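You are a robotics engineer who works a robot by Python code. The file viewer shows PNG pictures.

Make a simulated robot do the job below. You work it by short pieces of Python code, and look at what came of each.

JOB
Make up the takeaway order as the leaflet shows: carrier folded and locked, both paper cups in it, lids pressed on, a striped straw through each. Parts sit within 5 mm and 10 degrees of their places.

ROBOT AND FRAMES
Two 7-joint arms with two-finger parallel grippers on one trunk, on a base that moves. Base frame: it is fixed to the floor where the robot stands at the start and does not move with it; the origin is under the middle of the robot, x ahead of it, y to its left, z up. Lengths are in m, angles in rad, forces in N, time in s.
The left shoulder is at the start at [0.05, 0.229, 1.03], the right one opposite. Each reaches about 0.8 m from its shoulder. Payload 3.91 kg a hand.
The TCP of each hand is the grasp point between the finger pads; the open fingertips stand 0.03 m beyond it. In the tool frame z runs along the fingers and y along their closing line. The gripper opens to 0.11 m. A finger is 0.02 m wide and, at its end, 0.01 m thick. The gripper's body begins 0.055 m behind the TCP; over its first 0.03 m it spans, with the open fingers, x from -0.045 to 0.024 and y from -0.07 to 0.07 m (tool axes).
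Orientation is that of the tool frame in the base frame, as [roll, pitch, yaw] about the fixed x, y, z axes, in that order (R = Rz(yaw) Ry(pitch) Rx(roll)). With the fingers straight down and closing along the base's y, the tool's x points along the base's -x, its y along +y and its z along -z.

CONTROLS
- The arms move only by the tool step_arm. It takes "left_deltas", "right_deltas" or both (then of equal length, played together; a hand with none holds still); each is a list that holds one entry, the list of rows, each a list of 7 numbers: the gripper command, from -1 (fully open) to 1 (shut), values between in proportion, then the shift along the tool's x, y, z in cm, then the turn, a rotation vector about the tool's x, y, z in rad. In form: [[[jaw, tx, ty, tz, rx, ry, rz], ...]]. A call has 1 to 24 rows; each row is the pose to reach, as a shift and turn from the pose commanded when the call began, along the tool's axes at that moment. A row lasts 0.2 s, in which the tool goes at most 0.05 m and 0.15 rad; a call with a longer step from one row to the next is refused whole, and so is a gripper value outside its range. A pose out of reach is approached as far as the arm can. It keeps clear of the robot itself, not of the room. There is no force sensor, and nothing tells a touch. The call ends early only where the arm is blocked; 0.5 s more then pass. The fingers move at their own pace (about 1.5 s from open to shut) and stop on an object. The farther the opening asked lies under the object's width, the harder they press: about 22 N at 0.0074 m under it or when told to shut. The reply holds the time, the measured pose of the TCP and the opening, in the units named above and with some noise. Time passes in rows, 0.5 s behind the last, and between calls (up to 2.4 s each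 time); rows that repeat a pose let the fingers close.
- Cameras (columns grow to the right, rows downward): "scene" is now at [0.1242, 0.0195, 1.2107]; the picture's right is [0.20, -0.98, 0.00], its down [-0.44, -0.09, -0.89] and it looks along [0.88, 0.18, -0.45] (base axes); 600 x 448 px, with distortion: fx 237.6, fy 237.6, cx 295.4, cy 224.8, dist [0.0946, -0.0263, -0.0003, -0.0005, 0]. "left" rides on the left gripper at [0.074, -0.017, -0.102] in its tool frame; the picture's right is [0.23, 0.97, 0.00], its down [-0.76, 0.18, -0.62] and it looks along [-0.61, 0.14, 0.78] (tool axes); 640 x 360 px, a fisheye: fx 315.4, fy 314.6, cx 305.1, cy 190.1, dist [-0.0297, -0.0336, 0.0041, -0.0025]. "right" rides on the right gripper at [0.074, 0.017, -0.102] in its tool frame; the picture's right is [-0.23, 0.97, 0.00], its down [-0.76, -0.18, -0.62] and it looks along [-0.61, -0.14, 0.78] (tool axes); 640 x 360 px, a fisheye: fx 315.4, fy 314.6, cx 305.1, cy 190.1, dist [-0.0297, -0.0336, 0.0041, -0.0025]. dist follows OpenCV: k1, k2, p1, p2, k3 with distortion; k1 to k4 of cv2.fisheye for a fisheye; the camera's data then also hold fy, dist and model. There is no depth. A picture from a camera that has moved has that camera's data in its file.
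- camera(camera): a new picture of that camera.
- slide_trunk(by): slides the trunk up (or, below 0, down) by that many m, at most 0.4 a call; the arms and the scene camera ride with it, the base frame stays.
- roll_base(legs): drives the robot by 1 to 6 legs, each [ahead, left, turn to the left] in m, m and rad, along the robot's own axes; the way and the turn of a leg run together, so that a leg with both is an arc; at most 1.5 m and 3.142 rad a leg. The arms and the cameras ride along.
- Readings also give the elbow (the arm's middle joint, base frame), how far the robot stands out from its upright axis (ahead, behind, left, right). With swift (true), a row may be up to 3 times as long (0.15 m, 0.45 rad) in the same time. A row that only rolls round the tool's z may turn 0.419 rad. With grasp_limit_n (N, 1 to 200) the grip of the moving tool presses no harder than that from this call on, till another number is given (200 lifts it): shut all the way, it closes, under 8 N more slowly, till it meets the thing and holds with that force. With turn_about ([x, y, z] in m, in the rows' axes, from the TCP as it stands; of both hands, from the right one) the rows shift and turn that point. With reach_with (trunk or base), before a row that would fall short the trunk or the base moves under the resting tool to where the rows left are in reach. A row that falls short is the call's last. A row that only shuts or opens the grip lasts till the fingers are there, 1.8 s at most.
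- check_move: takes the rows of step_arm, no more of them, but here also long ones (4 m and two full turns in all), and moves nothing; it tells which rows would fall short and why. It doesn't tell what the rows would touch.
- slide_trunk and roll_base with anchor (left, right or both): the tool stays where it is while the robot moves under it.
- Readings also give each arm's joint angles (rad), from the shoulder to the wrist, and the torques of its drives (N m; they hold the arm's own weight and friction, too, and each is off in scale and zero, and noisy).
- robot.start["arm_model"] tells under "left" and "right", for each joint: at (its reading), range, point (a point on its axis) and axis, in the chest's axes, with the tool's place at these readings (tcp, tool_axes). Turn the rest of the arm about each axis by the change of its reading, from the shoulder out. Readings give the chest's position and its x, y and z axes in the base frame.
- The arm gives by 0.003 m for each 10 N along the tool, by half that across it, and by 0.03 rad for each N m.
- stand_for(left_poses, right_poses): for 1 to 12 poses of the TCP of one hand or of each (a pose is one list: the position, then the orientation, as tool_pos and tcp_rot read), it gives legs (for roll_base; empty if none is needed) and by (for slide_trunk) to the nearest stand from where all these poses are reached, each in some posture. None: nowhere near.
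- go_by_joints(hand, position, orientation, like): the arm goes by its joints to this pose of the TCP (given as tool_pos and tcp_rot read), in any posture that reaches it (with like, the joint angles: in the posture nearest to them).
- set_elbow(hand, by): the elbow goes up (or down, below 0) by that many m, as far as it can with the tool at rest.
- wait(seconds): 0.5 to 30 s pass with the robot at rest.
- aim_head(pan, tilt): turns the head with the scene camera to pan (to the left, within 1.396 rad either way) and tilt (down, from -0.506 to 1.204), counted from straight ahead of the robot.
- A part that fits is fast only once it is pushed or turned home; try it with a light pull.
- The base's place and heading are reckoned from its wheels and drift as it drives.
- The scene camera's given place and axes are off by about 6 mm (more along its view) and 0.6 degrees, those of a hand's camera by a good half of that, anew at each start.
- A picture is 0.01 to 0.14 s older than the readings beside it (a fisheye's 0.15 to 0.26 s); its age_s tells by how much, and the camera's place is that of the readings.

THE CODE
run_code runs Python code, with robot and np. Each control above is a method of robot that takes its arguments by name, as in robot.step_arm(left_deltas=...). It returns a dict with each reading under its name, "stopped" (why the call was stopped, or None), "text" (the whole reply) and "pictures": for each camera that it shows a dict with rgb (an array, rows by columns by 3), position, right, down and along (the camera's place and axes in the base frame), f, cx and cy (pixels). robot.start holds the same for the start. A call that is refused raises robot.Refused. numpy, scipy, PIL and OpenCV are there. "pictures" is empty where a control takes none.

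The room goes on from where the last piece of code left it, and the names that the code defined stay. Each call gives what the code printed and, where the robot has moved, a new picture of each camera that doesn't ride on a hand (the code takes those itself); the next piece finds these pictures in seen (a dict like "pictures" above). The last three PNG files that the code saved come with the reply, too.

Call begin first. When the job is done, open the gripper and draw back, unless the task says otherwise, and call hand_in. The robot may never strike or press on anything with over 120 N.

Request:
begin()

```text
The code runs in /workdir/runs/start0.
t: 0.0
left_tool_pos: [0.1136, 0.4862, 1.1504]
left_tcp_rot: [-3.14, -0.001, -3.14]
left_gripper_width: 0.1102
left_joint angles: [2.419, -0.068, 1.051, 1.813, 0.592, 1.752, 1.058]
left_joint torques: [5.66, -3.15, -3.5, -4.7, -0.01, 0.01, 0.0]
left_elbow: [0.245, 0.2244, 1.2696]
right_tool_pos: [0.4792, -0.0323, 1.0598]
right_tcp_rot: [-3.141, -0.002, 3.141]
right_gripper_width: 0.1101
right_joint angles: [1.861, 0.194, -1.272, 1.236, -1.4, 1.991, -2.019]
right_joint torques: [14.79, 2.26, 6.1, -1.2, 0.34, -0.11, -0.26]
right_elbow: [0.3412, -0.2704, 1.1218]
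trunk travel left (down, up): [-0.25, 0.253]
robot x, y, heading: [-0.0005, -0.0021, 0.001]
stands out: [0.525, 0.295, 0.555, 0.34]
chest position: [-0.0008, -0.0007, 1.03]
chest axes: [[1.0, 0.0, 0.0], [0.0, 1.0, 0.0], [0.0, 0.0, 1.0]]
head pan, tilt: [0.202, 0.464]
at 0 s; pictures: scene
```

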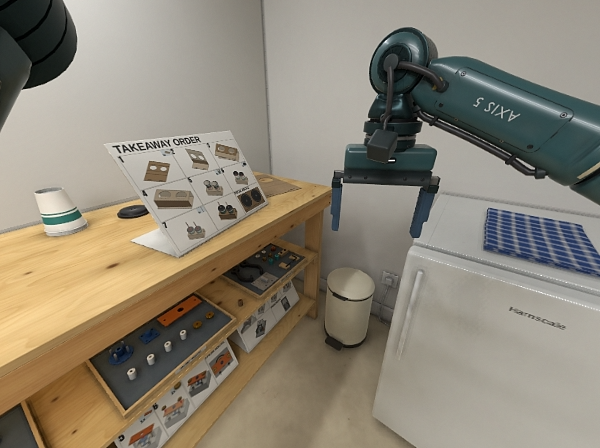

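```python
import numpy as np, cv2, json
from PIL import Image
s=robot.start
for k,v in s.items():
    if k not in('pictures','text'): print(k,v)
print({k:(v if k!='rgb' else v.shape) for k,v in s['pictures']['scene'].items()})
def save(p,name,sc=1):
    im=Image.fromarray(p['rgb'])
    if sc!=1: im=im.resize((int(im.width*sc),int(im.height*sc)),Image.LANCZOS)
    im.save(name)
r=robot.aim_head(pan=0.9,tilt=0.5)
print(r['pictures'].keys())
p=robot.camera(camera='scene')['pictures']['scene']
save(p,'a.png',2)
```

```text
stopped None
t 0.0
left_tool_pos [0.1136, 0.4862, 1.1504]
left_tcp_rot [-3.14, -0.001, -3.14]
left_gripper_width 0.1102
left_joint angles [2.419, -0.068, 1.051, 1.813, 0.592, 1.752, 1.058]
left_joint torques [5.66, -3.15, -3.5, -4.7, -0.01, 0.01, 0.0]
left_elbow [0.245, 0.2244, 1.2696]
right_tool_pos [0.4792, -0.0323, 1.0598]
right_tcp_rot [-3.141, -0.002, 3.141]
right_gripper_width 0.1101
right_joint angles [1.861, 0.194, -1.272, 1.236, -1.4, 1.991, -2.019]
right_joint torques [14.79, 2.26, 6.1, -1.2, 0.34, -0.11, -0.26]
right_elbow [0.3412, -0.2704, 1.1218]
trunk travel left (down, up) [-0.25, 0.253]
robot x, y, heading [-0.0005, -0.0021, 0.001]
stands out [0.525, 0.295, 0.555, 0.34]
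chest position [-0.0008, -0.0007, 1.03]
chest axes [[1.0, 0.0, 0.0], [0.0, 1.0, 0.0], [0.0, 0.0, 1.0]]
head pan, tilt [0.202, 0.464]
arm_model {'left': {'at': [2.4192, -0.0672, 1.05121, 1.81392, 0.59219, 1.75249, 1.05749], 'range': [[-1.15192, 2.96706], [-0.40143, 2.56563], [-2.56563, 2.56563], [0.03491, 2.51327], [-2.86234, 2.86234], [-2.00713, 2.00713], [-3.00197, 3.00197]], 'point': [[0.05, 0.1646, 0.0], [0.05, 0.229, 0.0], [0.1114, 0.2228, 0.0696], [0.2478, 0.2255, 0.2395], [0.2127, 0.3106, 0.2732], [0.1141, 0.4854, 0.3101], [0.1141, 0.4854, 0.2551]], 'axis': [[0.0, -1.0, 0.0], [-0.7502, 0.0, 0.6612], [-0.6597, 0.0672, -0.7485], [-0.6732, -0.4955, 0.5489], [0.483, -0.8567, -0.1809], [-0.8711, -0.4911, -0.0001], [0.0001, -0.0003, 1.0]], 'slides': [False, False, False, False, False, False, False], 'tcp': [0.1141, 0.4854, 0.1201], 'tool_axes': [[-1.0, 0.0001, 0.0001], [0.0001, 1.0, 0.0003], [-0.0001, 0.0003, -1.0]]}, 'right': {'at': [1.86122, 0.1946, -1.27252, 1.23569, -1.39975, 1.99125, -2.02022], 'range': [[-1.15192, 2.96706], [-0.40143, 2.56563], [-2.56563, 2.56563], [0.03491, 2.51327], [-2.86234, 2.86234], [-2.00713, 2.00713], [-3.00197, 3.00197]], 'point': [[0.05, -0.1646, 0.0], [0.05, -0.229, 0.0], [0.1374, -0.247, 0.0261], [0.3433, -0.2702, 0.0938], [0.3985, -0.2011, 0.1361], [0.4795, -0.0334, 0.2194], [0.4795, -0.0334, 0.1644]], 'axis': [[0.0, -1.0, 0.0], [0.2863, 0.0, -0.9581], [0.94, -0.1933, 0.2809], [-0.3281, -0.2883, 0.8996], [0.3969, 0.8221, 0.4083], [-0.9006, 0.4347, 0.0001], [0.0, 0.0001, -1.0]], 'slides': [False, False, False, False, False, False, False], 'tcp': [0.4795, -0.0333, 0.0294], 'tool_axes': [[-1.0, 0.0004, 0.0], [0.0004, 1.0, 0.0001], [0.0, 0.0001, -1.0]]}}
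{'position': array([0.1242, 0.0195, 1.2107]), 'right': array([ 0.2015, -0.9795,  0.    ]), 'down': array([-0.4386, -0.0902, -0.8941]), 'along': array([ 0.8758,  0.1802, -0.4478]), 'f': 237.6, 'cx': 295.4, 'cy': 224.8, 'fy': 237.6, 'dist': array([ 0.0946, -0.0263, -0.0003, -0.0005,  0.    ]), 'model': 'radial', 'age_s': 0.02, 'rgb': (448, 600, 3)}
dict_keys([])
at 1 s; pictures: scene, a.png
```

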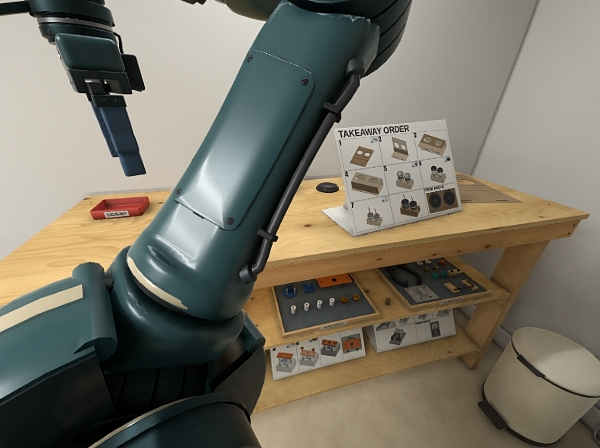

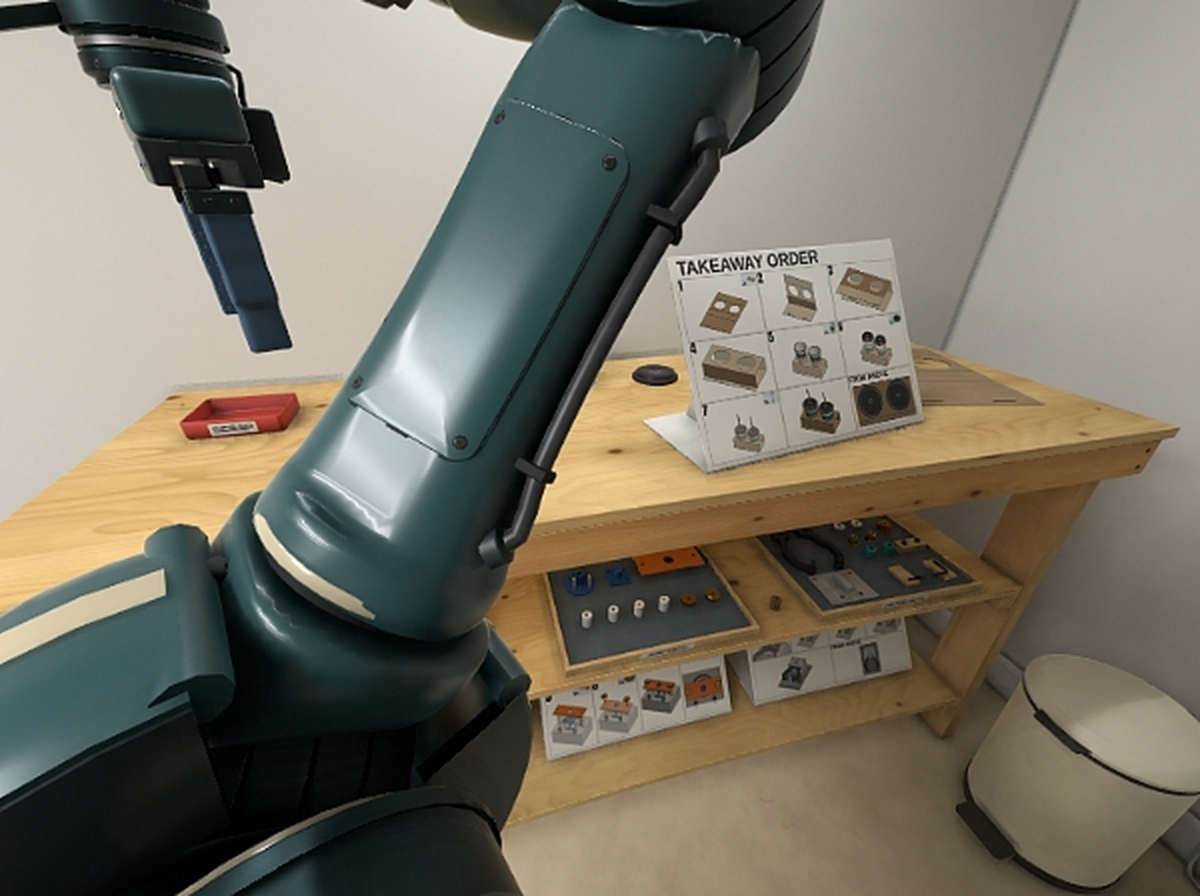

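```python
from scipy.spatial.transform import Rotation as Rot, Slerp
def Rm(rpy): return Rot.from_euler('xyz',rpy).as_matrix()
def rpy(R): return Rot.from_matrix(R).as_euler('xyz')
def cam(c): 
    global last
    r=robot.camera(camera=c); last=r
    return r['pictures'][c]
def Kd(p): return np.array([[p['f'],0,p['cx']],[0,p.get('fy',p['f']),p['cy']],[0,0,1.]]),np.array(p['dist'],float)
def Rc(p): return np.array([p['right'],p['down'],p['along']]).T
def rays(p,uv):
    K,d=Kd(p); uv=np.array(uv,float).reshape(-1,1,2)
    if p['model']=='radial': n=cv2.undistortPointsIter(uv,K,d,None,None,(3,100,1e-9)).reshape(-1,2)
    else: n=cv2.fisheye.undistortPoints(uv,K,d[:4]).reshape(-1,2)
    v=np.c_[n,np.ones(len(n))]@Rc(p).T
    return v/np.linalg.norm(v,axis=1)[:,None]
def onz(p,uv,z):
    v=rays(p,uv); o=np.array(p['position'])
    return o+v*((z-o[2])/v[:,2])[:,None]
def proj(p,X):
    X=np.array(X,float).reshape(-1,3); K,d=Kd(p)
    c=(X-np.array(p['position']))@Rc(p)
    if p['model']=='radial': u,_=cv2.projectPoints(c.reshape(-1,1,3),np.zeros(3),np.zeros(3),K,d)
    else: u,_=cv2.fisheye.projectPoints(c.reshape(-1,1,3),np.zeros(3),np.zeros(3),K,d[:4])
    return u.reshape(-1,2)
def tri(obs):
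    A=np.zeros((3,3));b=np.zeros(3);L=[]
    for p,uv in obs:
        v=rays(p,[uv])[0];o=np.array(p['position']);M=np.eye(3)-np.outer(v,v);A+=M;b+=M@o;L.append((M,o))
    X=np.linalg.solve(A,b)
    return X,[round(float(np.linalg.norm(M@(X-o))),4) for M,o in L]
np.set_printoptions(precision=4,suppress=True,linewidth=160)
pl=cam('left'); pr=cam('right')
print({k:v for k,v in pl.items() if k!='rgb'})
save(pl,'a.png',1.5); save(pr,'b.png',1.5)
robot.aim_head(pan=-0.8,tilt=0.5); save(cam('scene'),'c.png',1.5)
robot.aim_head(pan=1.39,tilt=0.6)
```

```text
{'position': array([0.0402, 0.4686, 1.2518]), 'right': array([-0.2274,  0.9738,  0.0006]), 'down': array([0.7614, 0.1775, 0.6235]), 'along': array([ 0.6071,  0.1423, -0.7819]), 'f': 315.4, 'cx': 305.1, 'cy': 190.1, 'fy': 314.6, 'dist': array([-0.0297, -0.0336,  0.0041, -0.0025]), 'model': 'fisheye', 'age_s': 0.208}
at 6 s; pictures: scene, a.png, b.png, c.png
```

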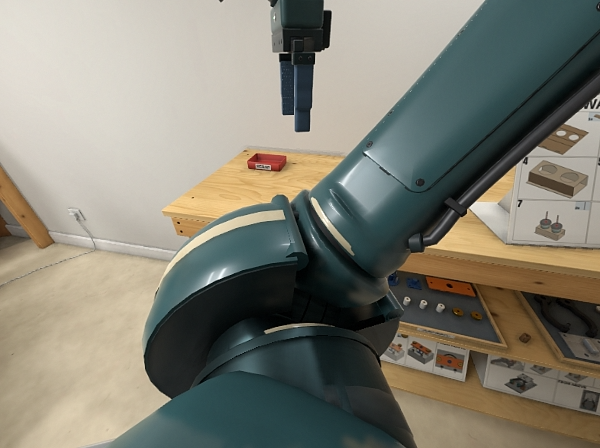

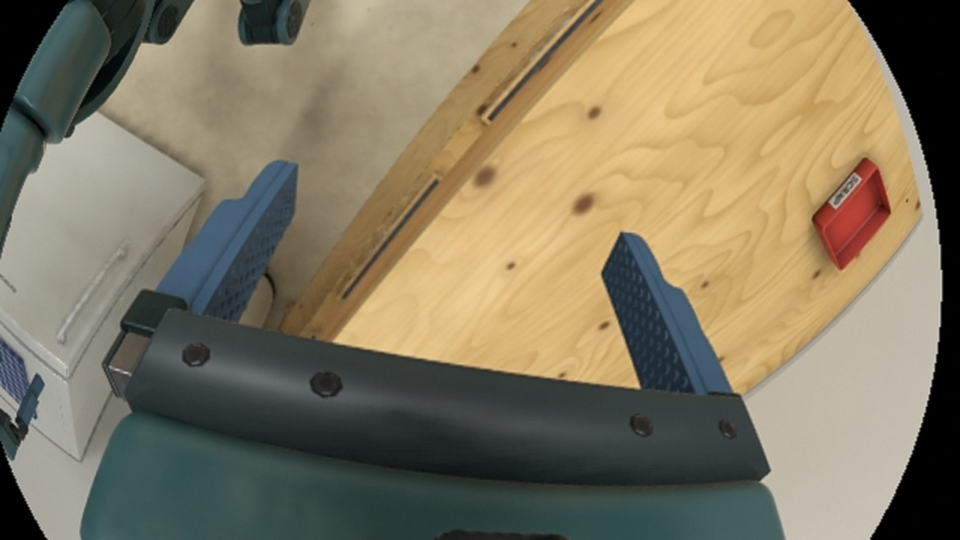

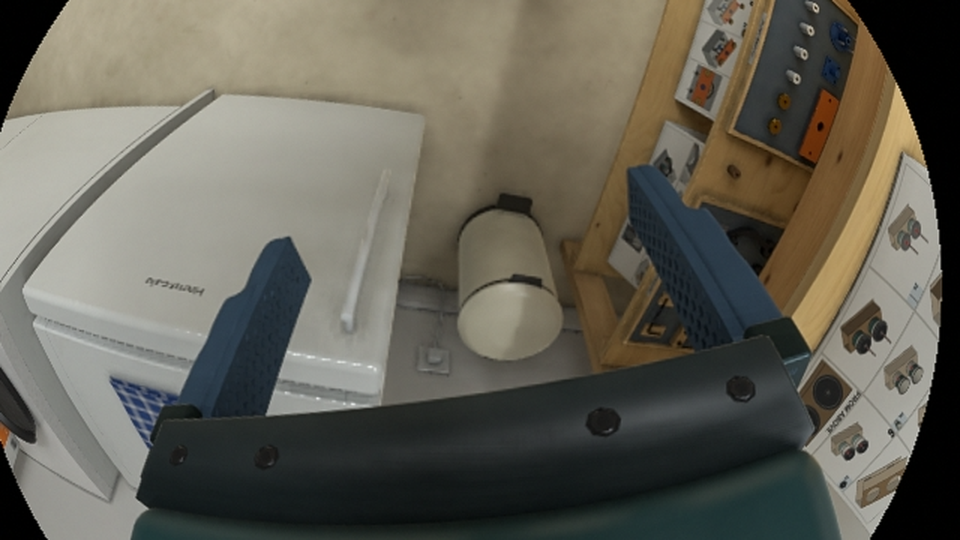

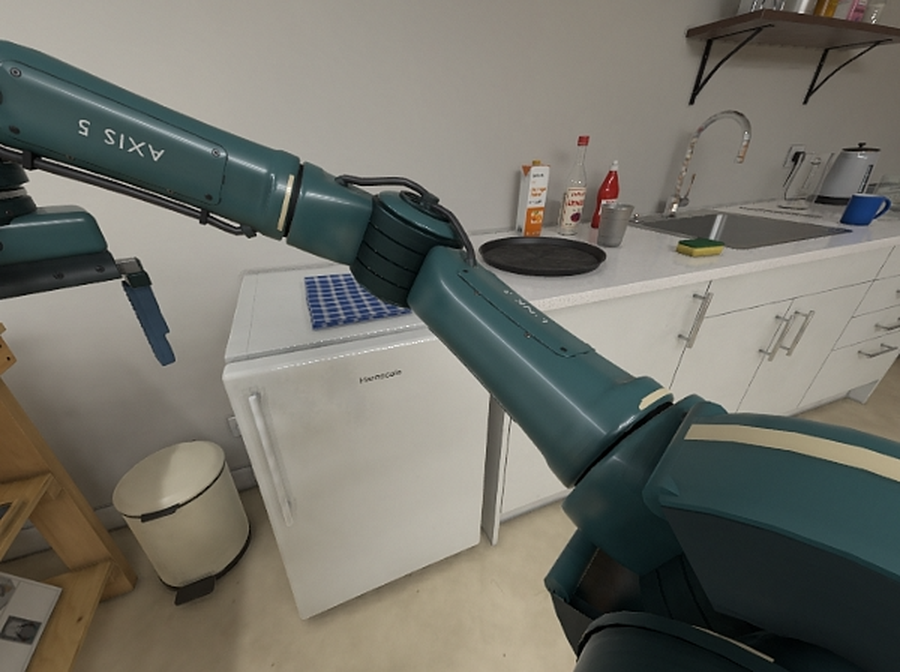

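```python
p0=robot.start['pictures']['scene']; p1=p; p2=seen['scene']
# scrap tray front-left top corner
print(tri([(p1,(181/2,423/2)),(pl,(868/1.5,158/1.5))]))
print(tri([(p1,(283/2,413/2)),(pl,(812/1.5,218/1.5))]))
# leaflet bottom-left corner
print(tri([(p1,(708/2,473/2)),(pr,(904/1.5,153/1.5))]))
print(tri([(p0,(178,257)),(pr,(904/1.5,153/1.5))]))
for z in (0.8,0.85,0.9):
    print(z,onz(p1,[(1178/2,428/2),(520/2,540/2),(912/2,343/2),(170/2,395/2)],z), onz(p2,[(163,208)],z),onz(p0,[(331,189),(0,372)],z))
```

```text
(array([0.0319, 0.9376, 0.901 ]), [0.0007, 0.0007])
(array([0.1405, 0.8881, 0.9012]), [0.0061, 0.0061])
(array([0.5678, 0.4181, 0.8653]), [0.003, 0.003])
(array([0.5665, 0.4144, 0.8668]), [0.0038, 0.0038])
0.8 [[1.4318 0.0663 0.8   ]
 [0.3251 0.5231 0.8   ]
 [1.6679 0.5879 0.8   ]
 [0.0053 1.404  0.8   ]] [[-0.2491  0.831   0.8   ]] [[1.3965 0.0818 0.8   ]
 [0.2932 0.5551 0.8   ]]
0.85 [[1.2669 0.0674 0.85  ]
 [0.2961 0.4681 0.85  ]
 [1.4741 0.525  0.85  ]
 [0.0156 1.2409 0.85  ]] [[-0.212  0.738  0.85 ]] [[1.2416 0.0742 0.85  ]
 [0.2726 0.4899 0.85  ]]
0.9 [[1.1021 0.0685 0.9   ]
 [0.2671 0.4132 0.9   ]
 [1.2803 0.4621 0.9   ]
 [0.0259 1.0778 0.9   ]] [[-0.1749  0.645   0.9   ]] [[1.0867 0.0666 0.9   ]
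 [0.2521 0.4247 0.9   ]]
at 6 s; pictures: none, as the robot has not moved
```

```python
TH=1.145
RW=Rot.from_euler('z',TH).as_matrix()  # W axes in base
def w(v): return RW.T@np.array(v,float)
def unw(v): return RW@np.array(v,float)
def pw(p):
    q=dict(p)
    for k in('position','right','down','along'): q[k]=w(p[k])
    return q
S={}
def upd(r):
    for k,v in r.items():
        if k not in('pictures',): S[k]=v
    if r.get('stopped'): print('STOPPED:',r['stopped'])
    return r
def cam(c):
    r=upd(robot.camera(camera=c))
    return pw(r['pictures'][c])
def pose(h): return w(S[h+'_tool_pos']),RW.T@Rm(S[h+'_tcp_rot'])
def base():
    x,y,th=S['robot x, y, heading']; return np.r_[w([x,y,0])[:2],th-TH]
def show():
    for h in('left','right'):
        P,R=pose(h); print(h,P,'z',R[:,2],'y',R[:,1],'w',S[h+'_gripper_width'],'elb',w(S[h+'_elbow']),'q',np.round(S[h+'_joint angles'],2))
    print('base',base(),'chest',w(S['chest position']),'t',S['t'],'out',S['stands out'])
upd(robot.slide_trunk(by=0.22))
r=upd(robot.roll_base(legs=[[0,0,TH]]))
print(r['text'])
upd(robot.aim_head(pan=-0.4,tilt=0.6))
show()
save(cam('scene'),'a.png',2)
```

```text
t: 12.7
left_tool_pos: [-0.3958, 0.3048, 1.3694]
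left_tcp_rot: [-3.141, 0.0, -1.995]
left_gripper_width: 0.1102
left_joint angles: [2.419, -0.066, 1.051, 1.815, 0.592, 1.752, 1.056]
left_joint torques: [5.01, -3.45, -3.47, -4.76, -0.04, 0.01, 0.02]
left_elbow: [-0.1013, 0.3179, 1.4908]
right_tool_pos: [0.2285, 0.4236, 1.2793]
right_tcp_rot: [3.141, 0.001, -1.996]
right_gripper_width: 0.1101
right_joint angles: [1.861, 0.194, -1.272, 1.236, -1.4, 1.991, -2.019]
right_joint torques: [14.78, 2.15, 6.47, -1.14, 0.39, -0.16, -0.27]
right_elbow: [0.389, 0.2019, 1.345]
trunk travel left (down, up): [-0.47, 0.033]
robot x, y, heading: [0.0002, 0.0002, 1.148]
stands out: [0.525, 0.295, 0.555, 0.34]
chest position: [0.0008, 0.0002, 1.2501]
chest axes: [[0.4121, 0.9111, -0.0001], [-0.9111, 0.4121, 0.0003], [0.0003, 0.0, 1.0]]
head pan, tilt: [1.389, 0.602]
left [0.1138 0.4867 1.3693] z [ 0.     -0.0006 -1.    ] y [-0.0016  1.     -0.0006] w 0.1102 elb [0.2477 0.2236 1.4908] q [ 2.42 -0.07  1.05  1.82  0.59  1.75  1.06]
right [ 0.48   -0.0326  1.2794] z [ 0.     -0.0006 -1.    ] y [-0.0006  1.     -0.0006] w 0.1101 elb [ 0.3445 -0.2709  1.345 ] q [ 1.86  0.19 -1.27  1.24 -1.4   1.99 -2.02]
base [ 0.0003 -0.0001  0.003 ] chest [ 0.0004 -0.0004  1.2501] t 14.8 out [0.525, 0.295, 0.555, 0.34]
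at 15 s; pictures: scene, a.png
```

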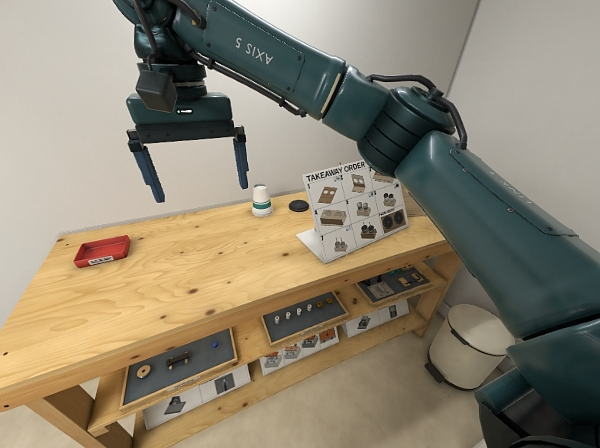

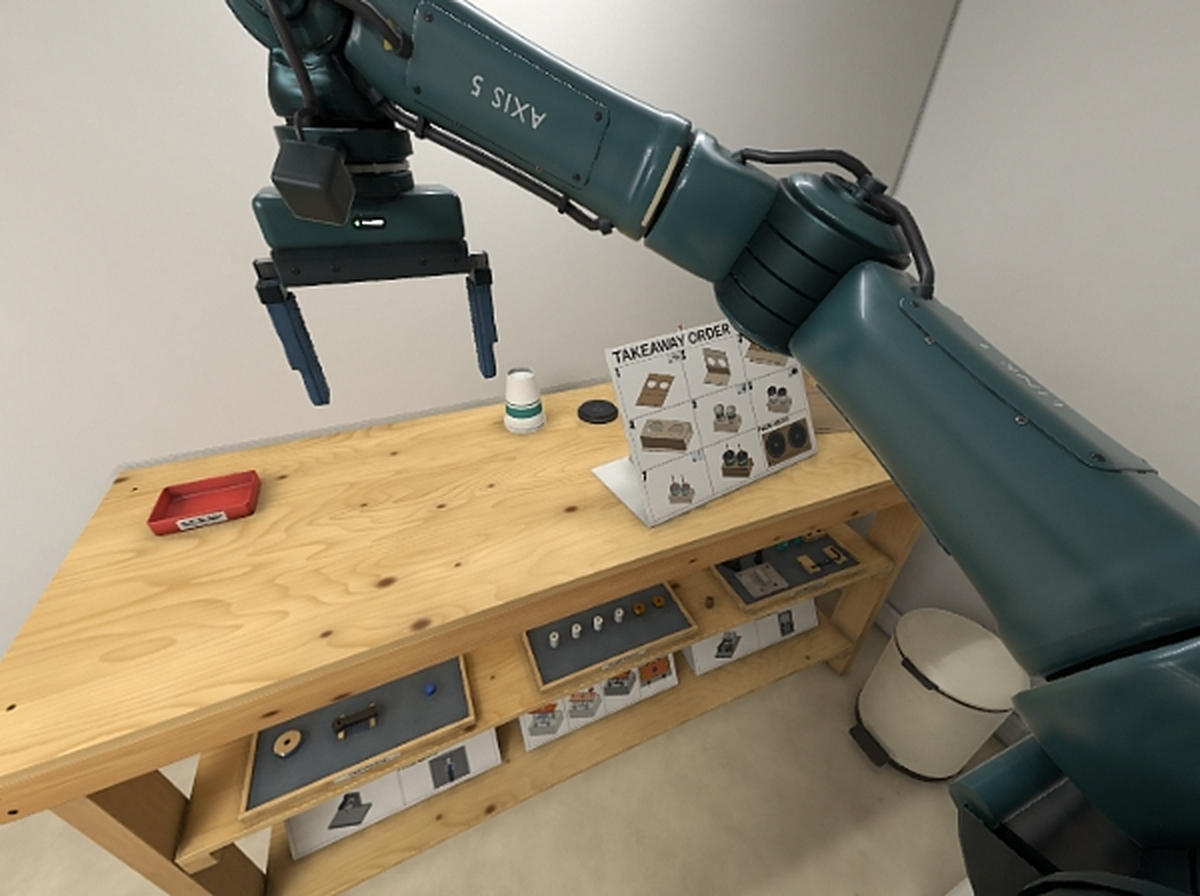

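```python
JAW={'left':-1.,'right':-1.}
def jw(width): return float(np.clip(1-2*width/0.11,-1,1))
def unit(v): v=np.array(v,float); return v/np.linalg.norm(v)
def Rzx(z,x):
    z=unit(z); x=np.array(x,float); x=unit(x-z*(x@z)); return np.c_[x,np.cross(z,x),z]
def Rzy(z,y):
    z=unit(z); y=np.array(y,float); y=unit(y-z*(y@z)); return np.c_[np.cross(y,z),y,z]
def rot(ax,deg): return Rot.from_rotvec(unit(ax)*np.radians(deg)).as_matrix()
RD=np.array([[-1,0,0],[0,1,0],[0,0,-1.]])
def Rdown(yaw=0,tilt=0):
    # yaw about z (deg); tilt: fingers lean forward (toward the yawed +x)
    return rot([0,0,1],yaw)@rot([0,1,0],-tilt)@RD
CMD={}
def sync(h=None):
    for k in ([h] if h else ['left','right']): CMD[k]=pose(k)
def interp(P0,R0,P1,R1,v=0.04,wv=0.13,nmin=1):
    d=np.linalg.norm(P1-P0); rv=Rot.from_matrix(R0.T@R1).as_rotvec()
    n=int(max(nmin,np.ceil(d/v),np.ceil(np.linalg.norm(rv)/wv)))
    return [(P0+(P1-P0)*i/n,R0@Rot.from_rotvec(rv*i/n).as_matrix()) for i in range(1,n+1)]
def rows_of(P0,R0,path,jaw):
    out=[]
    for e in path:
        P,R=e[0],e[1]; j=e[2] if len(e)>2 else jaw
        out.append([float(j)]+[float(a) for a in 100*R0.T@(P-P0)]+[float(a) for a in Rot.from_matrix(R0.T@R).as_rotvec()])
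    return out
def err(h):
    P,R=pose(h);Pc,Rc_=CMD[h]
    return P-Pc,np.degrees(Rot.from_matrix(R@Rc_.T).as_rotvec())
def play(paths,**kw):
    n=max(len(p) for p in paths.values())
    paths={h:list(p)+[p[-1]]*(n-len(p)) for h,p in paths.items()}
    for i in range(0,n,24):
        a={}
        for h,p in paths.items():
            a[h+'_deltas']=[rows_of(*CMD[h],p[i:i+24],JAW[h])]
        r=upd(robot.step_arm(**a,**kw))
        bad=False
        for h,p in paths.items():
            e=p[i:i+24][-1]; CMD[h]=(np.array(e[0]),np.array(e[1]))
            if len(e)>2: JAW[h]=e[2]
            dp,dr=err(h)
            if r['stopped'] or np.linalg.norm(dp)>0.008 or np.linalg.norm(dr)>4:
                print('!!',h,'err',dp,dr); bad=True
        if bad:
            print(r['text'][:600]); 
            for h in paths: sync(h)
            return False
    return True
def move(h,P=None,R=None,v=0.04,wv=0.13,d=None,hold=0,**kw):
    P0,R0=CMD[h]
    P=P0 if P is None else np.array(P,float); R=R0 if R is None else R
    if d is not None: P=P+np.array(d,float)
    pa=interp(P0,R0,P,R,v,wv)
    return play({h:pa+[pa[-1]]*hold},**kw)
def grip(h,width,lim=None,n=1):
    j=jw(width); P,R=CMD[h]
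    kw={} if lim is None else {'grasp_limit_n':lim}
    play({h:[(P,R,j)]*n},**kw); print(h,'width',S[h+'_gripper_width'])
def check(h,poses):
    r=robot.check_move(**{h+'_deltas':[rows_of(*CMD[h],poses,JAW[h])]})
    return r['text']
def gj(h,P,R,like=None):
    kw={} if like is None else {'like':[float(a) for a in like]}
    r=upd(robot.go_by_joints(hand=h,position=[float(a) for a in unw(P)],orientation=[float(a) for a in rpy(RW@R)],**kw))
    CMD[h]=(np.array(P,float),R); 
    dp,dr=err(h)
    if np.linalg.norm(dp)>0.004 or np.linalg.norm(dr)>2: print('gj err',dp,dr); sync(h)
def drive(legs,**kw):
    r=upd(robot.roll_base(legs=legs,**kw)); sync(); print('base',base())
def trunk(by,**kw):
    r=upd(robot.slide_trunk(by=by,**kw)); sync()
sync()
print(check('right',[(np.array([0.50,-0.5,1.12]),Rdown(0,50))]))
print(check('right',[(np.array([0.50,-0.5,1.0]),Rdown(0,50))]))
p=cam('scene')
print(onz(p,[(650/2,527/2),(818/2,452/2),(592/2,468/2),(525/2,425/2),(598/2,413/2)],0.865))
```

```text
every row is in reach
every row is in reach
[[ 0.611  -0.3496  0.865 ]
 [ 0.6742 -0.7629  0.865 ]
 [ 0.7985 -0.3244  0.865 ]
 [ 1.0028 -0.2492  0.865 ]
 [ 0.9891 -0.4197  0.865 ]]
at 15 s; pictures: scene
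```

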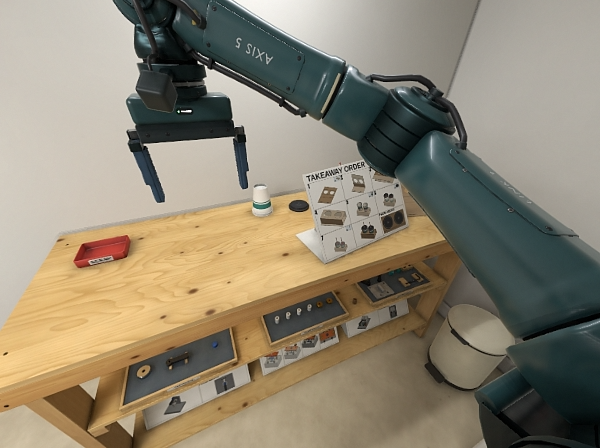

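```python
CO={'left':np.array([0.074,-0.017,-0.102]),'right':np.array([0.074,0.017,-0.102])}
def camto(h,C,R,**kw): return move(h,np.array(C)-R@CO[h],R,**kw)
def snap(h,wait=0):
    if wait: upd(robot.wait(seconds=wait))
    return cam(h)
def sv(p,name,sc=2,box=None,flip=None):
    im=Image.fromarray(p['rgb'])
    if box: im=im.crop(box)
    im=im.resize((int(im.width*sc),int(im.height*sc)),Image.BICUBIC)
    if flip: im=im.rotate(180)
    im.save(name)
R=Rdown(10,50)
move('right',[0.45,-0.35,1.25],R)
camto('right',[0.38,-0.56,1.12],R)
show()
p=snap('right',0.5); L1=p; sv(p,'a.png',2.5,flip=True)
```

```text
!! right err [-0.0289  0.1014  0.0683] [-0.0281  0.0337 -0.0226]
t: 18.3
left_tool_pos: [-0.3963, 0.3034, 1.37]
left_tcp_rot: [-3.141, 0.0, -1.995]
left_gripper_width: 0.1102
left_joint angles: [2.417, -0.068, 1.051, 1.817, 0.593, 1.751, 1.056]
left_joint torques: [5.48, -3.28, -3.53, -4.72, -0.04, 0.0, 0.01]
left_elbow: [-0.1039, 0.3197, 1.4896]
right_tool_pos: [0.6104, 0.2478, 1.1794]
right_tcp_rot: [-3.141, 0.872, -1.822]
right_gripper_width: 0.1101
right_joint angles: [1.634, 1.655, -1.464, 1.922, -1.62, 0.862, -3.011]
right_joint torques: [6.28, 0.89, 8.07, -0.69, 0.2, -0.7, -0.19]
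right_elbow: [0.5097, -0.1811, 1.2545]
right hand out of reach, approac
left [0.1126 0.4862 1.37  ] z [ 0.     -0.0006 -1.    ] y [-0.0016  1.     -0.0006] w 0.1102 elb [0.2482 0.2267 1.4896] q [ 2.42 -0.07  1.05  1.82  0.59  1.75  1.06]
right [ 0.4778 -0.4535  1.1794] z [ 0.7541  0.1324 -0.6433] y [-0.1733  0.9849 -0.0004] w 0.1101 elb [ 0.0456 -0.539   1.2545] q [ 1.63  1.66 -1.46  1.92 -1.62  0.86 -3.01]
base [ 0.0003 -0.0001  0.003 ] chest [0.0002 0.0002 1.2508] t 18.3 out [0.517, 0.295, 0.556, 0.594]
at 19 s; pictures: scene, a.png
```

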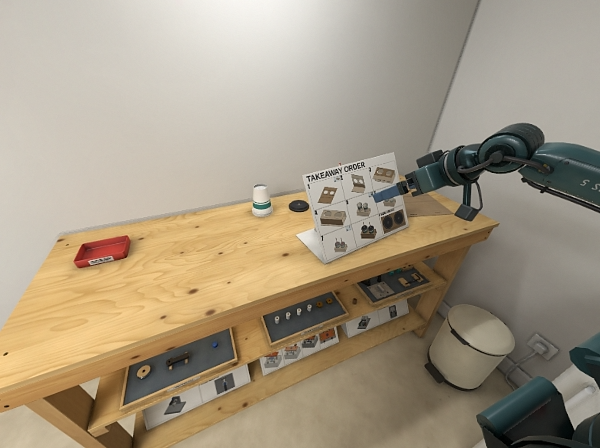

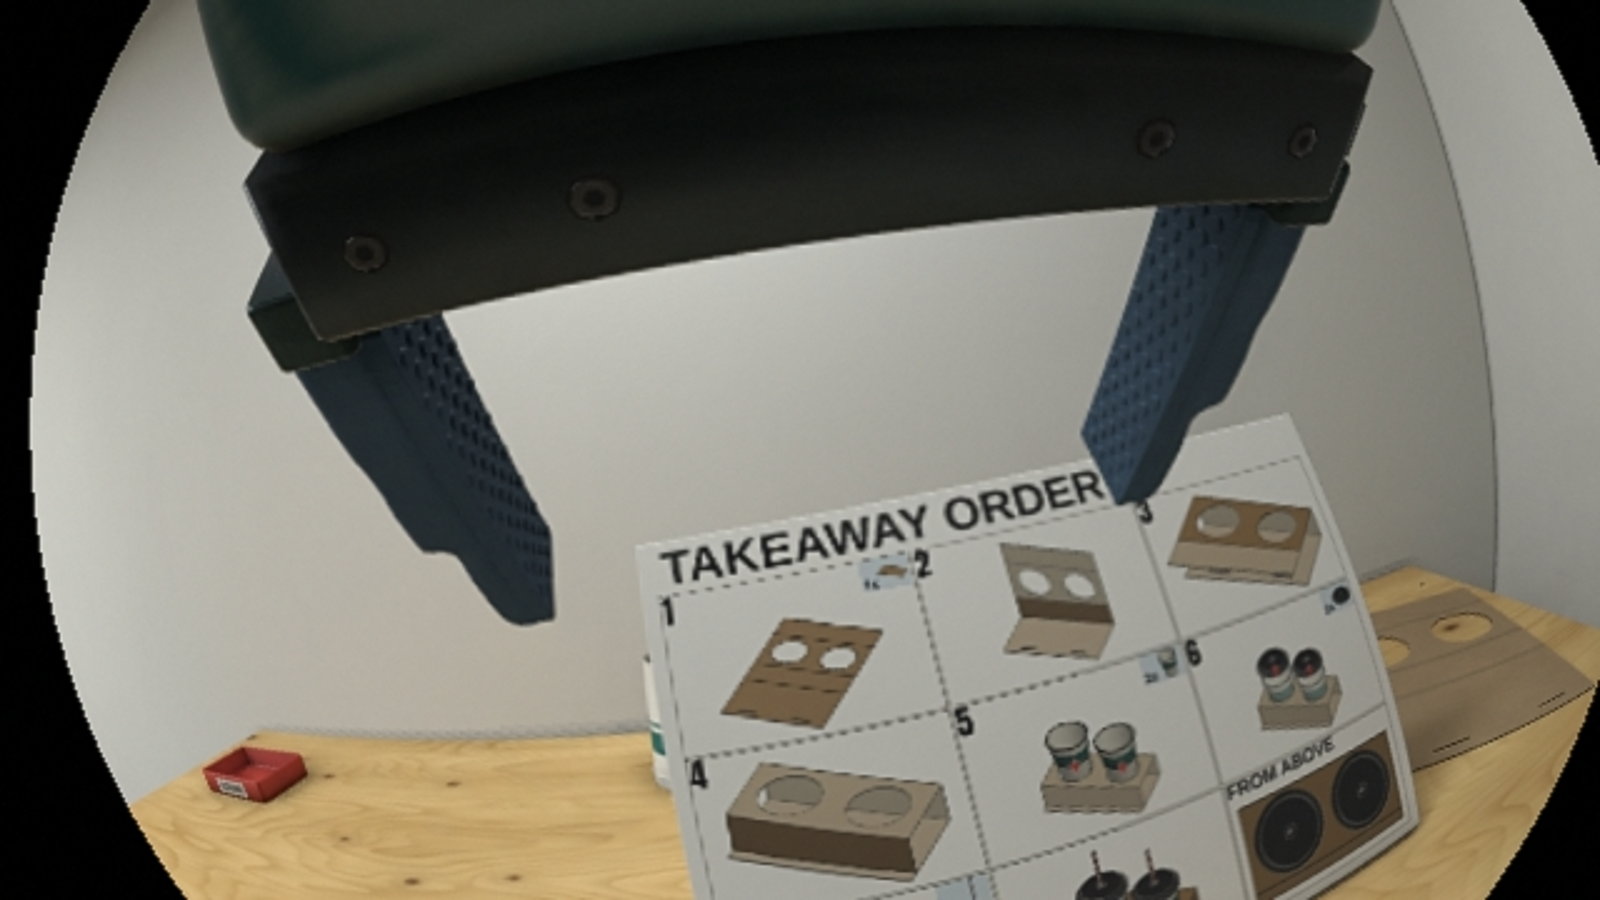

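```python
AM=robot.start['arm_model']
from scipy.optimize import least_squares
def fkc(h,q,allj=False):
    m=AM[h]; R=np.eye(3); t=np.zeros(3); pts=[]
    for i in range(7):
        a=np.array(m['axis'][i]); p=np.array(m['point'][i]); pts.append(R@p+t)
        Ri=Rot.from_rotvec(a/np.linalg.norm(a)*(q[i]-m['at'][i])).as_matrix()
        t=R@(p-Ri@p)+t; R=R@Ri
    P=R@np.array(m['tcp'])+t; Rt=R@np.array(m['tool_axes']).T
    return (P,Rt,np.array(pts)) if allj else (P,Rt)
def chest():
    return w(S['chest position']),RW.T@np.array(S['chest axes']).T
def fk(h,q,ch=None):
    c,Rch=ch or chest(); P,R,pts=fkc(h,q,True); return c+Rch@P,Rch@R,c+pts@Rch.T
def ik(h,P,R,q0,ch=None,reg=0.0):
    c,Rch=ch or chest(); Pc=Rch.T@(np.array(P)-c); Rr=Rch.T@R
    rg=np.array(AM[h]['range']); mid=rg.mean(1); half=(rg[:,1]-rg[:,0])/2
    def f(q):
        p,r=fkc(h,q)
        return np.r_[(p-Pc)*10,Rot.from_matrix(r@Rr.T).as_rotvec()*2,0.03*((q-mid)/half)**4,reg*(q-q0)]
    s=least_squares(f,np.clip(q0,rg[:,0]+.03,rg[:,1]-.03),bounds=(rg[:,0]+.02,rg[:,1]-.02),max_nfev=80)
    e=f(s.x); return s.x,np.linalg.norm(e[:6]),np.min(np.minimum(s.x-rg[:,0],rg[:,1]-s.x))
def iks(h,P,R,n=14,ch=None,pr=True):
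    rg=np.array(AM[h]['range']); out=[]; rs=np.random.RandomState(0)
    for i in range(n):
        q0=np.array(S[h+'_joint angles']) if i==0 else rg[:,0]+rs.rand(7)*(rg[:,1]-rg[:,0])
        q,e,m=ik(h,P,R,q0,ch)
        if e<0.02 and not any(np.abs(q-o[0]).max()<0.3 for o in out): out.append((q,m))
    out.sort(key=lambda a:-a[1])
    if pr:
        for q,m in out: print(np.round(q,2),'margin %.2f'%m,'elbow',np.round(fk(h,q,ch)[2][3],2))
    return out
print(fk('right',S['right_joint angles'])[:2],pose('right'))
R=Rdown(10,50)
o=iks('right',np.array([0.40,-0.56,1.12])-R@CO['right'],R)
R=Rdown(190,-100)
o=iks('right',np.array([0.40,-0.56,1.12])-R@CO['right'],R)
```

```text
(array([ 0.4786, -0.4542,  1.1798]), array([[-0.6327, -0.1689,  0.7557],
       [-0.1098,  0.9856,  0.1283],
       [-0.7665, -0.0018, -0.6422]])) (array([ 0.4778, -0.4535,  1.1796]), array([[-0.6335, -0.1718,  0.7544],
       [-0.1117,  0.9851,  0.1304],
       [-0.7656, -0.0017, -0.6433]]))
[ 0.28  1.25  0.03  1.44  1.49 -1.   -0.35] margin 1.01 elbow [ 0.1  -0.52  1.16]
[1.92 0.19 2.   1.44 2.03 1.36 1.21] margin 0.57 elbow [ 0.34 -0.31  1.35]
[ 1.81  0.15  1.88  1.44 -0.99 -1.46 -1.88] margin 0.55 elbow [ 0.35 -0.29  1.32]
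[-0.55  2.3  -0.38  1.44 -2.32 -0.48 -1.78] margin 0.26 elbow [ 0.17 -0.46  1.41]
[ 1.3   1.52 -1.34  1.44 -1.28  0.69  2.74] margin 0.26 elbow [ 0.09 -0.54  1.25]
[-0.07  0.68  0.43  1.47 -0.78  0.57 -1.63] margin 1.04 elbow [ 0.05 -0.43  1.01]
[ 0.57  1.47 -1.21  1.47 -1.84 -0.83  0.19] margin 1.02 elbow [ 0.08 -0.54  1.21]
[-0.15  0.84  0.29  1.47 -0.32  0.47 -1.94] margin 1.00 elbow [ 0.04 -0.46  1.05]
[ 0.04  0.51  0.58  1.47 -1.14  0.73 -1.45] margin 0.91 elbow [ 0.08 -0.39  0.99]
[ 0.32  0.22  0.93  1.47  1.51 -1.12  1.79] margin 0.63 elbow [ 0.16 -0.31  0.97]
at 19 s; pictures: none, as the robot has not moved
```

```python
p0w=pw(p0)
print('fridge corner',onz(p0w,[(374,415),(440,447)],0),'bin',onz(p0w,[(326,340),(345,348),(367,340)],0))
sc=pw(seen['scene'])
print('bin',onz(sc,[(427,366),(440,381),(470,388),(428,345)],0),'leg',onz(sc,[(424,336)],0))
R=Rdown(10,45)
P=np.array([0.42,-0.56,1.12])-R@CO['right']
gj('right',P,R,like=[0.28,1.25,0.03,1.44,1.49,-1.,-0.35])
show()
p=snap('right',0.5); L2=p; sv(p,'a.png',2.5,flip=True)
```

```text
fridge corner [[ 0.1447 -0.7835  0.    ]
 [-0.0929 -0.8353  0.    ]] bin [[ 0.4835 -0.9729  0.    ]
 [ 0.3756 -0.9926  0.    ]
 [ 0.2969 -1.1133  0.    ]]
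bin [[ 0.4711 -0.9721  0.    ]
 [ 0.3929 -0.9746  0.    ]
 [ 0.3161 -1.0881  0.    ]
 [ 0.5552 -1.073   0.    ]] leg [[ 0.6048 -1.0961  0.    ]]
left [0.1126 0.486  1.3702] z [ 0.     -0.0006 -1.    ] y [-0.0016  1.     -0.0006] w 0.1102 elb [0.2482 0.2267 1.4896] q [ 2.42 -0.07  1.05  1.82  0.59  1.75  1.06]
right [ 0.5445 -0.5544  1.0997] z [ 0.6942  0.1209 -0.7095] y [-0.1712  0.9852  0.0004] w 0.1101 elb [ 0.1354 -0.5101  1.1482] q [ 0.52  1.13 -0.1   1.34  1.34 -1.17 -0.36]
base [ 0.0003 -0.0001  0.003 ] chest [0.0003 0.     1.2511] t 23.3 out [0.583, 0.295, 0.555, 0.634]
at 24 s; pictures: scene, a.png
```

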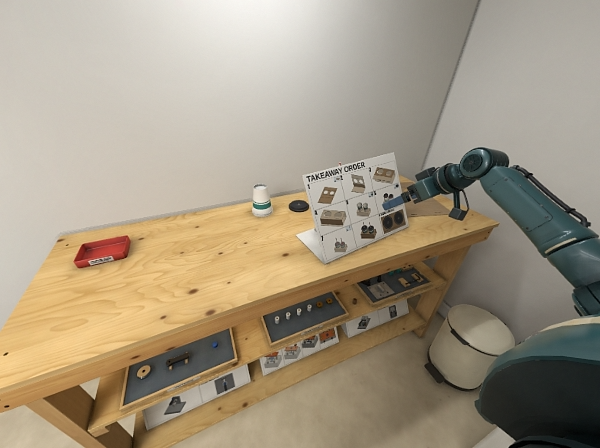

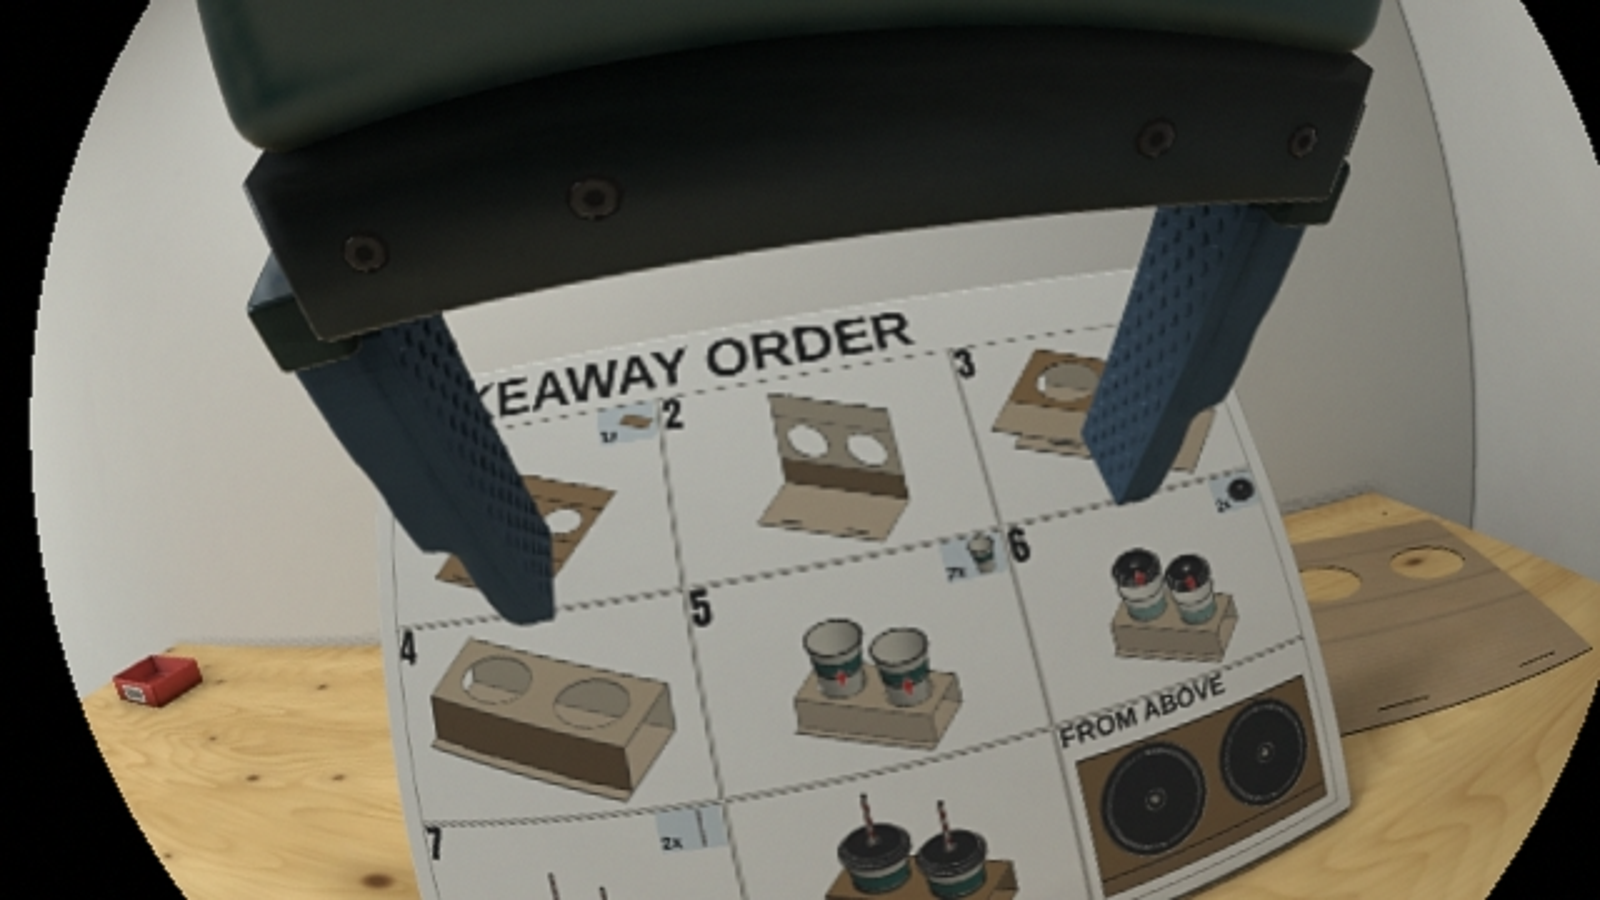

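```python
def F(u,v,sc=2.5): return (639.5-(u+.5)/sc, 359.5-(v+.5)/sc)
pts=[]
for a,b in [((923,563),(673,413)),((965,722),(700,608)),((1147,512),(965,362)),((698,773),(408,648)),((1193,653),(1019,545))]:
    X,e=tri([(L1,F(*a)),(L2,F(*b))]); print(X,e); pts.append(X)
pts=np.array(pts); c=pts.mean(0); n=np.linalg.svd(pts-c)[2][2]; n*=-np.sign(n[0]); print(c,n)
```

```text
[ 0.7588 -0.4791  1.0919] [0.0011, 0.0011]
[ 0.7127 -0.4852  1.0168] [0.0008, 0.0008]
[ 0.7684 -0.6102  1.093 ] [0.0011, 0.0011]
[ 0.6957 -0.3518  1.0165] [0.0003, 0.0003]
[ 0.7338 -0.6181  1.0159] [0.001, 0.001]
[ 0.7339 -0.5089  1.0468] [-0.8699 -0.1127  0.4802]
at 24 s; pictures: none, as the robot has not moved
```

```python
R=Rzx(-n,[0,0,-1])
LP={}
for nm,T in [('p4',[0.683,-0.42,0.98]),('p2',[0.742,-0.55,1.055]),('p3',[0.758,-0.675,1.055])]:
    T=np.array(T); T=T-n*((T-c)@n)
    ok=move('right',T-R@np.array([0.035,0,0.075]),R)
    LP[nm]=snap('right',0.5); sv(LP[nm],nm+'.png',4,box=(150,0,470,220),flip=True)
    if not ok: break
show()
```

```text
!! right err [-0.0123  0.101  -0.0006] [ 0.0857 -0.1065  0.2342]
t: 29.3
left_tool_pos: [-0.3964, 0.3036, 1.3698]
left_tcp_rot: [-3.141, 0.0, -1.995]
left_gripper_width: 0.1102
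left_joint angles: [2.417, -0.068, 1.051, 1.817, 0.593, 1.751, 1.056]
left_joint torques: [5.9, -2.98, -3.66, -5.03, -0.11, 0.11, 0.04]
left_elbow: [-0.1039, 0.3197, 1.4896]
right_tool_pos: [0.8169, 0.3966, 1.1203]
right_tcp_rot: [3.139, 1.072, -1.866]
right_gripper_width: 0.1101
right_joint angles: [1.414, 0.675, -0.244, 0.127, 1.248, -0.887, -1.112]
right_joint torques: [15.39, 3.09, 1.85, 5.75, 0.87, 0.37, -0.13]
right_elbow: [0.5041, 0.0958, 1.2294]
right hand out of reach, appro
left [0.1127 0.4861 1.3702] z [ 0.     -0.0006 -1.    ] y [-0.0016  1.     -0.0006] w 0.1102 elb [0.2482 0.2267 1.4896] q [ 2.42 -0.07  1.05  1.82  0.59  1.75  1.06]
right [ 0.6984 -0.5811  1.1204] z [ 0.8701  0.1113 -0.4801] y [-0.1268  0.9919  0.0003] w 0.1101 elb [ 0.2955 -0.4195  1.2294] q [ 1.41  0.68 -0.25  0.13  1.24 -0.88 -1.11]
base [ 0.0003 -0.0001  0.003 ] chest [-0.0007 -0.0007  1.2508] t 29.8 out [0.736, 0.295, 0.555, 0.66]
at 30 s; pictures: scene, p4.png, p2.png, p3.png
```

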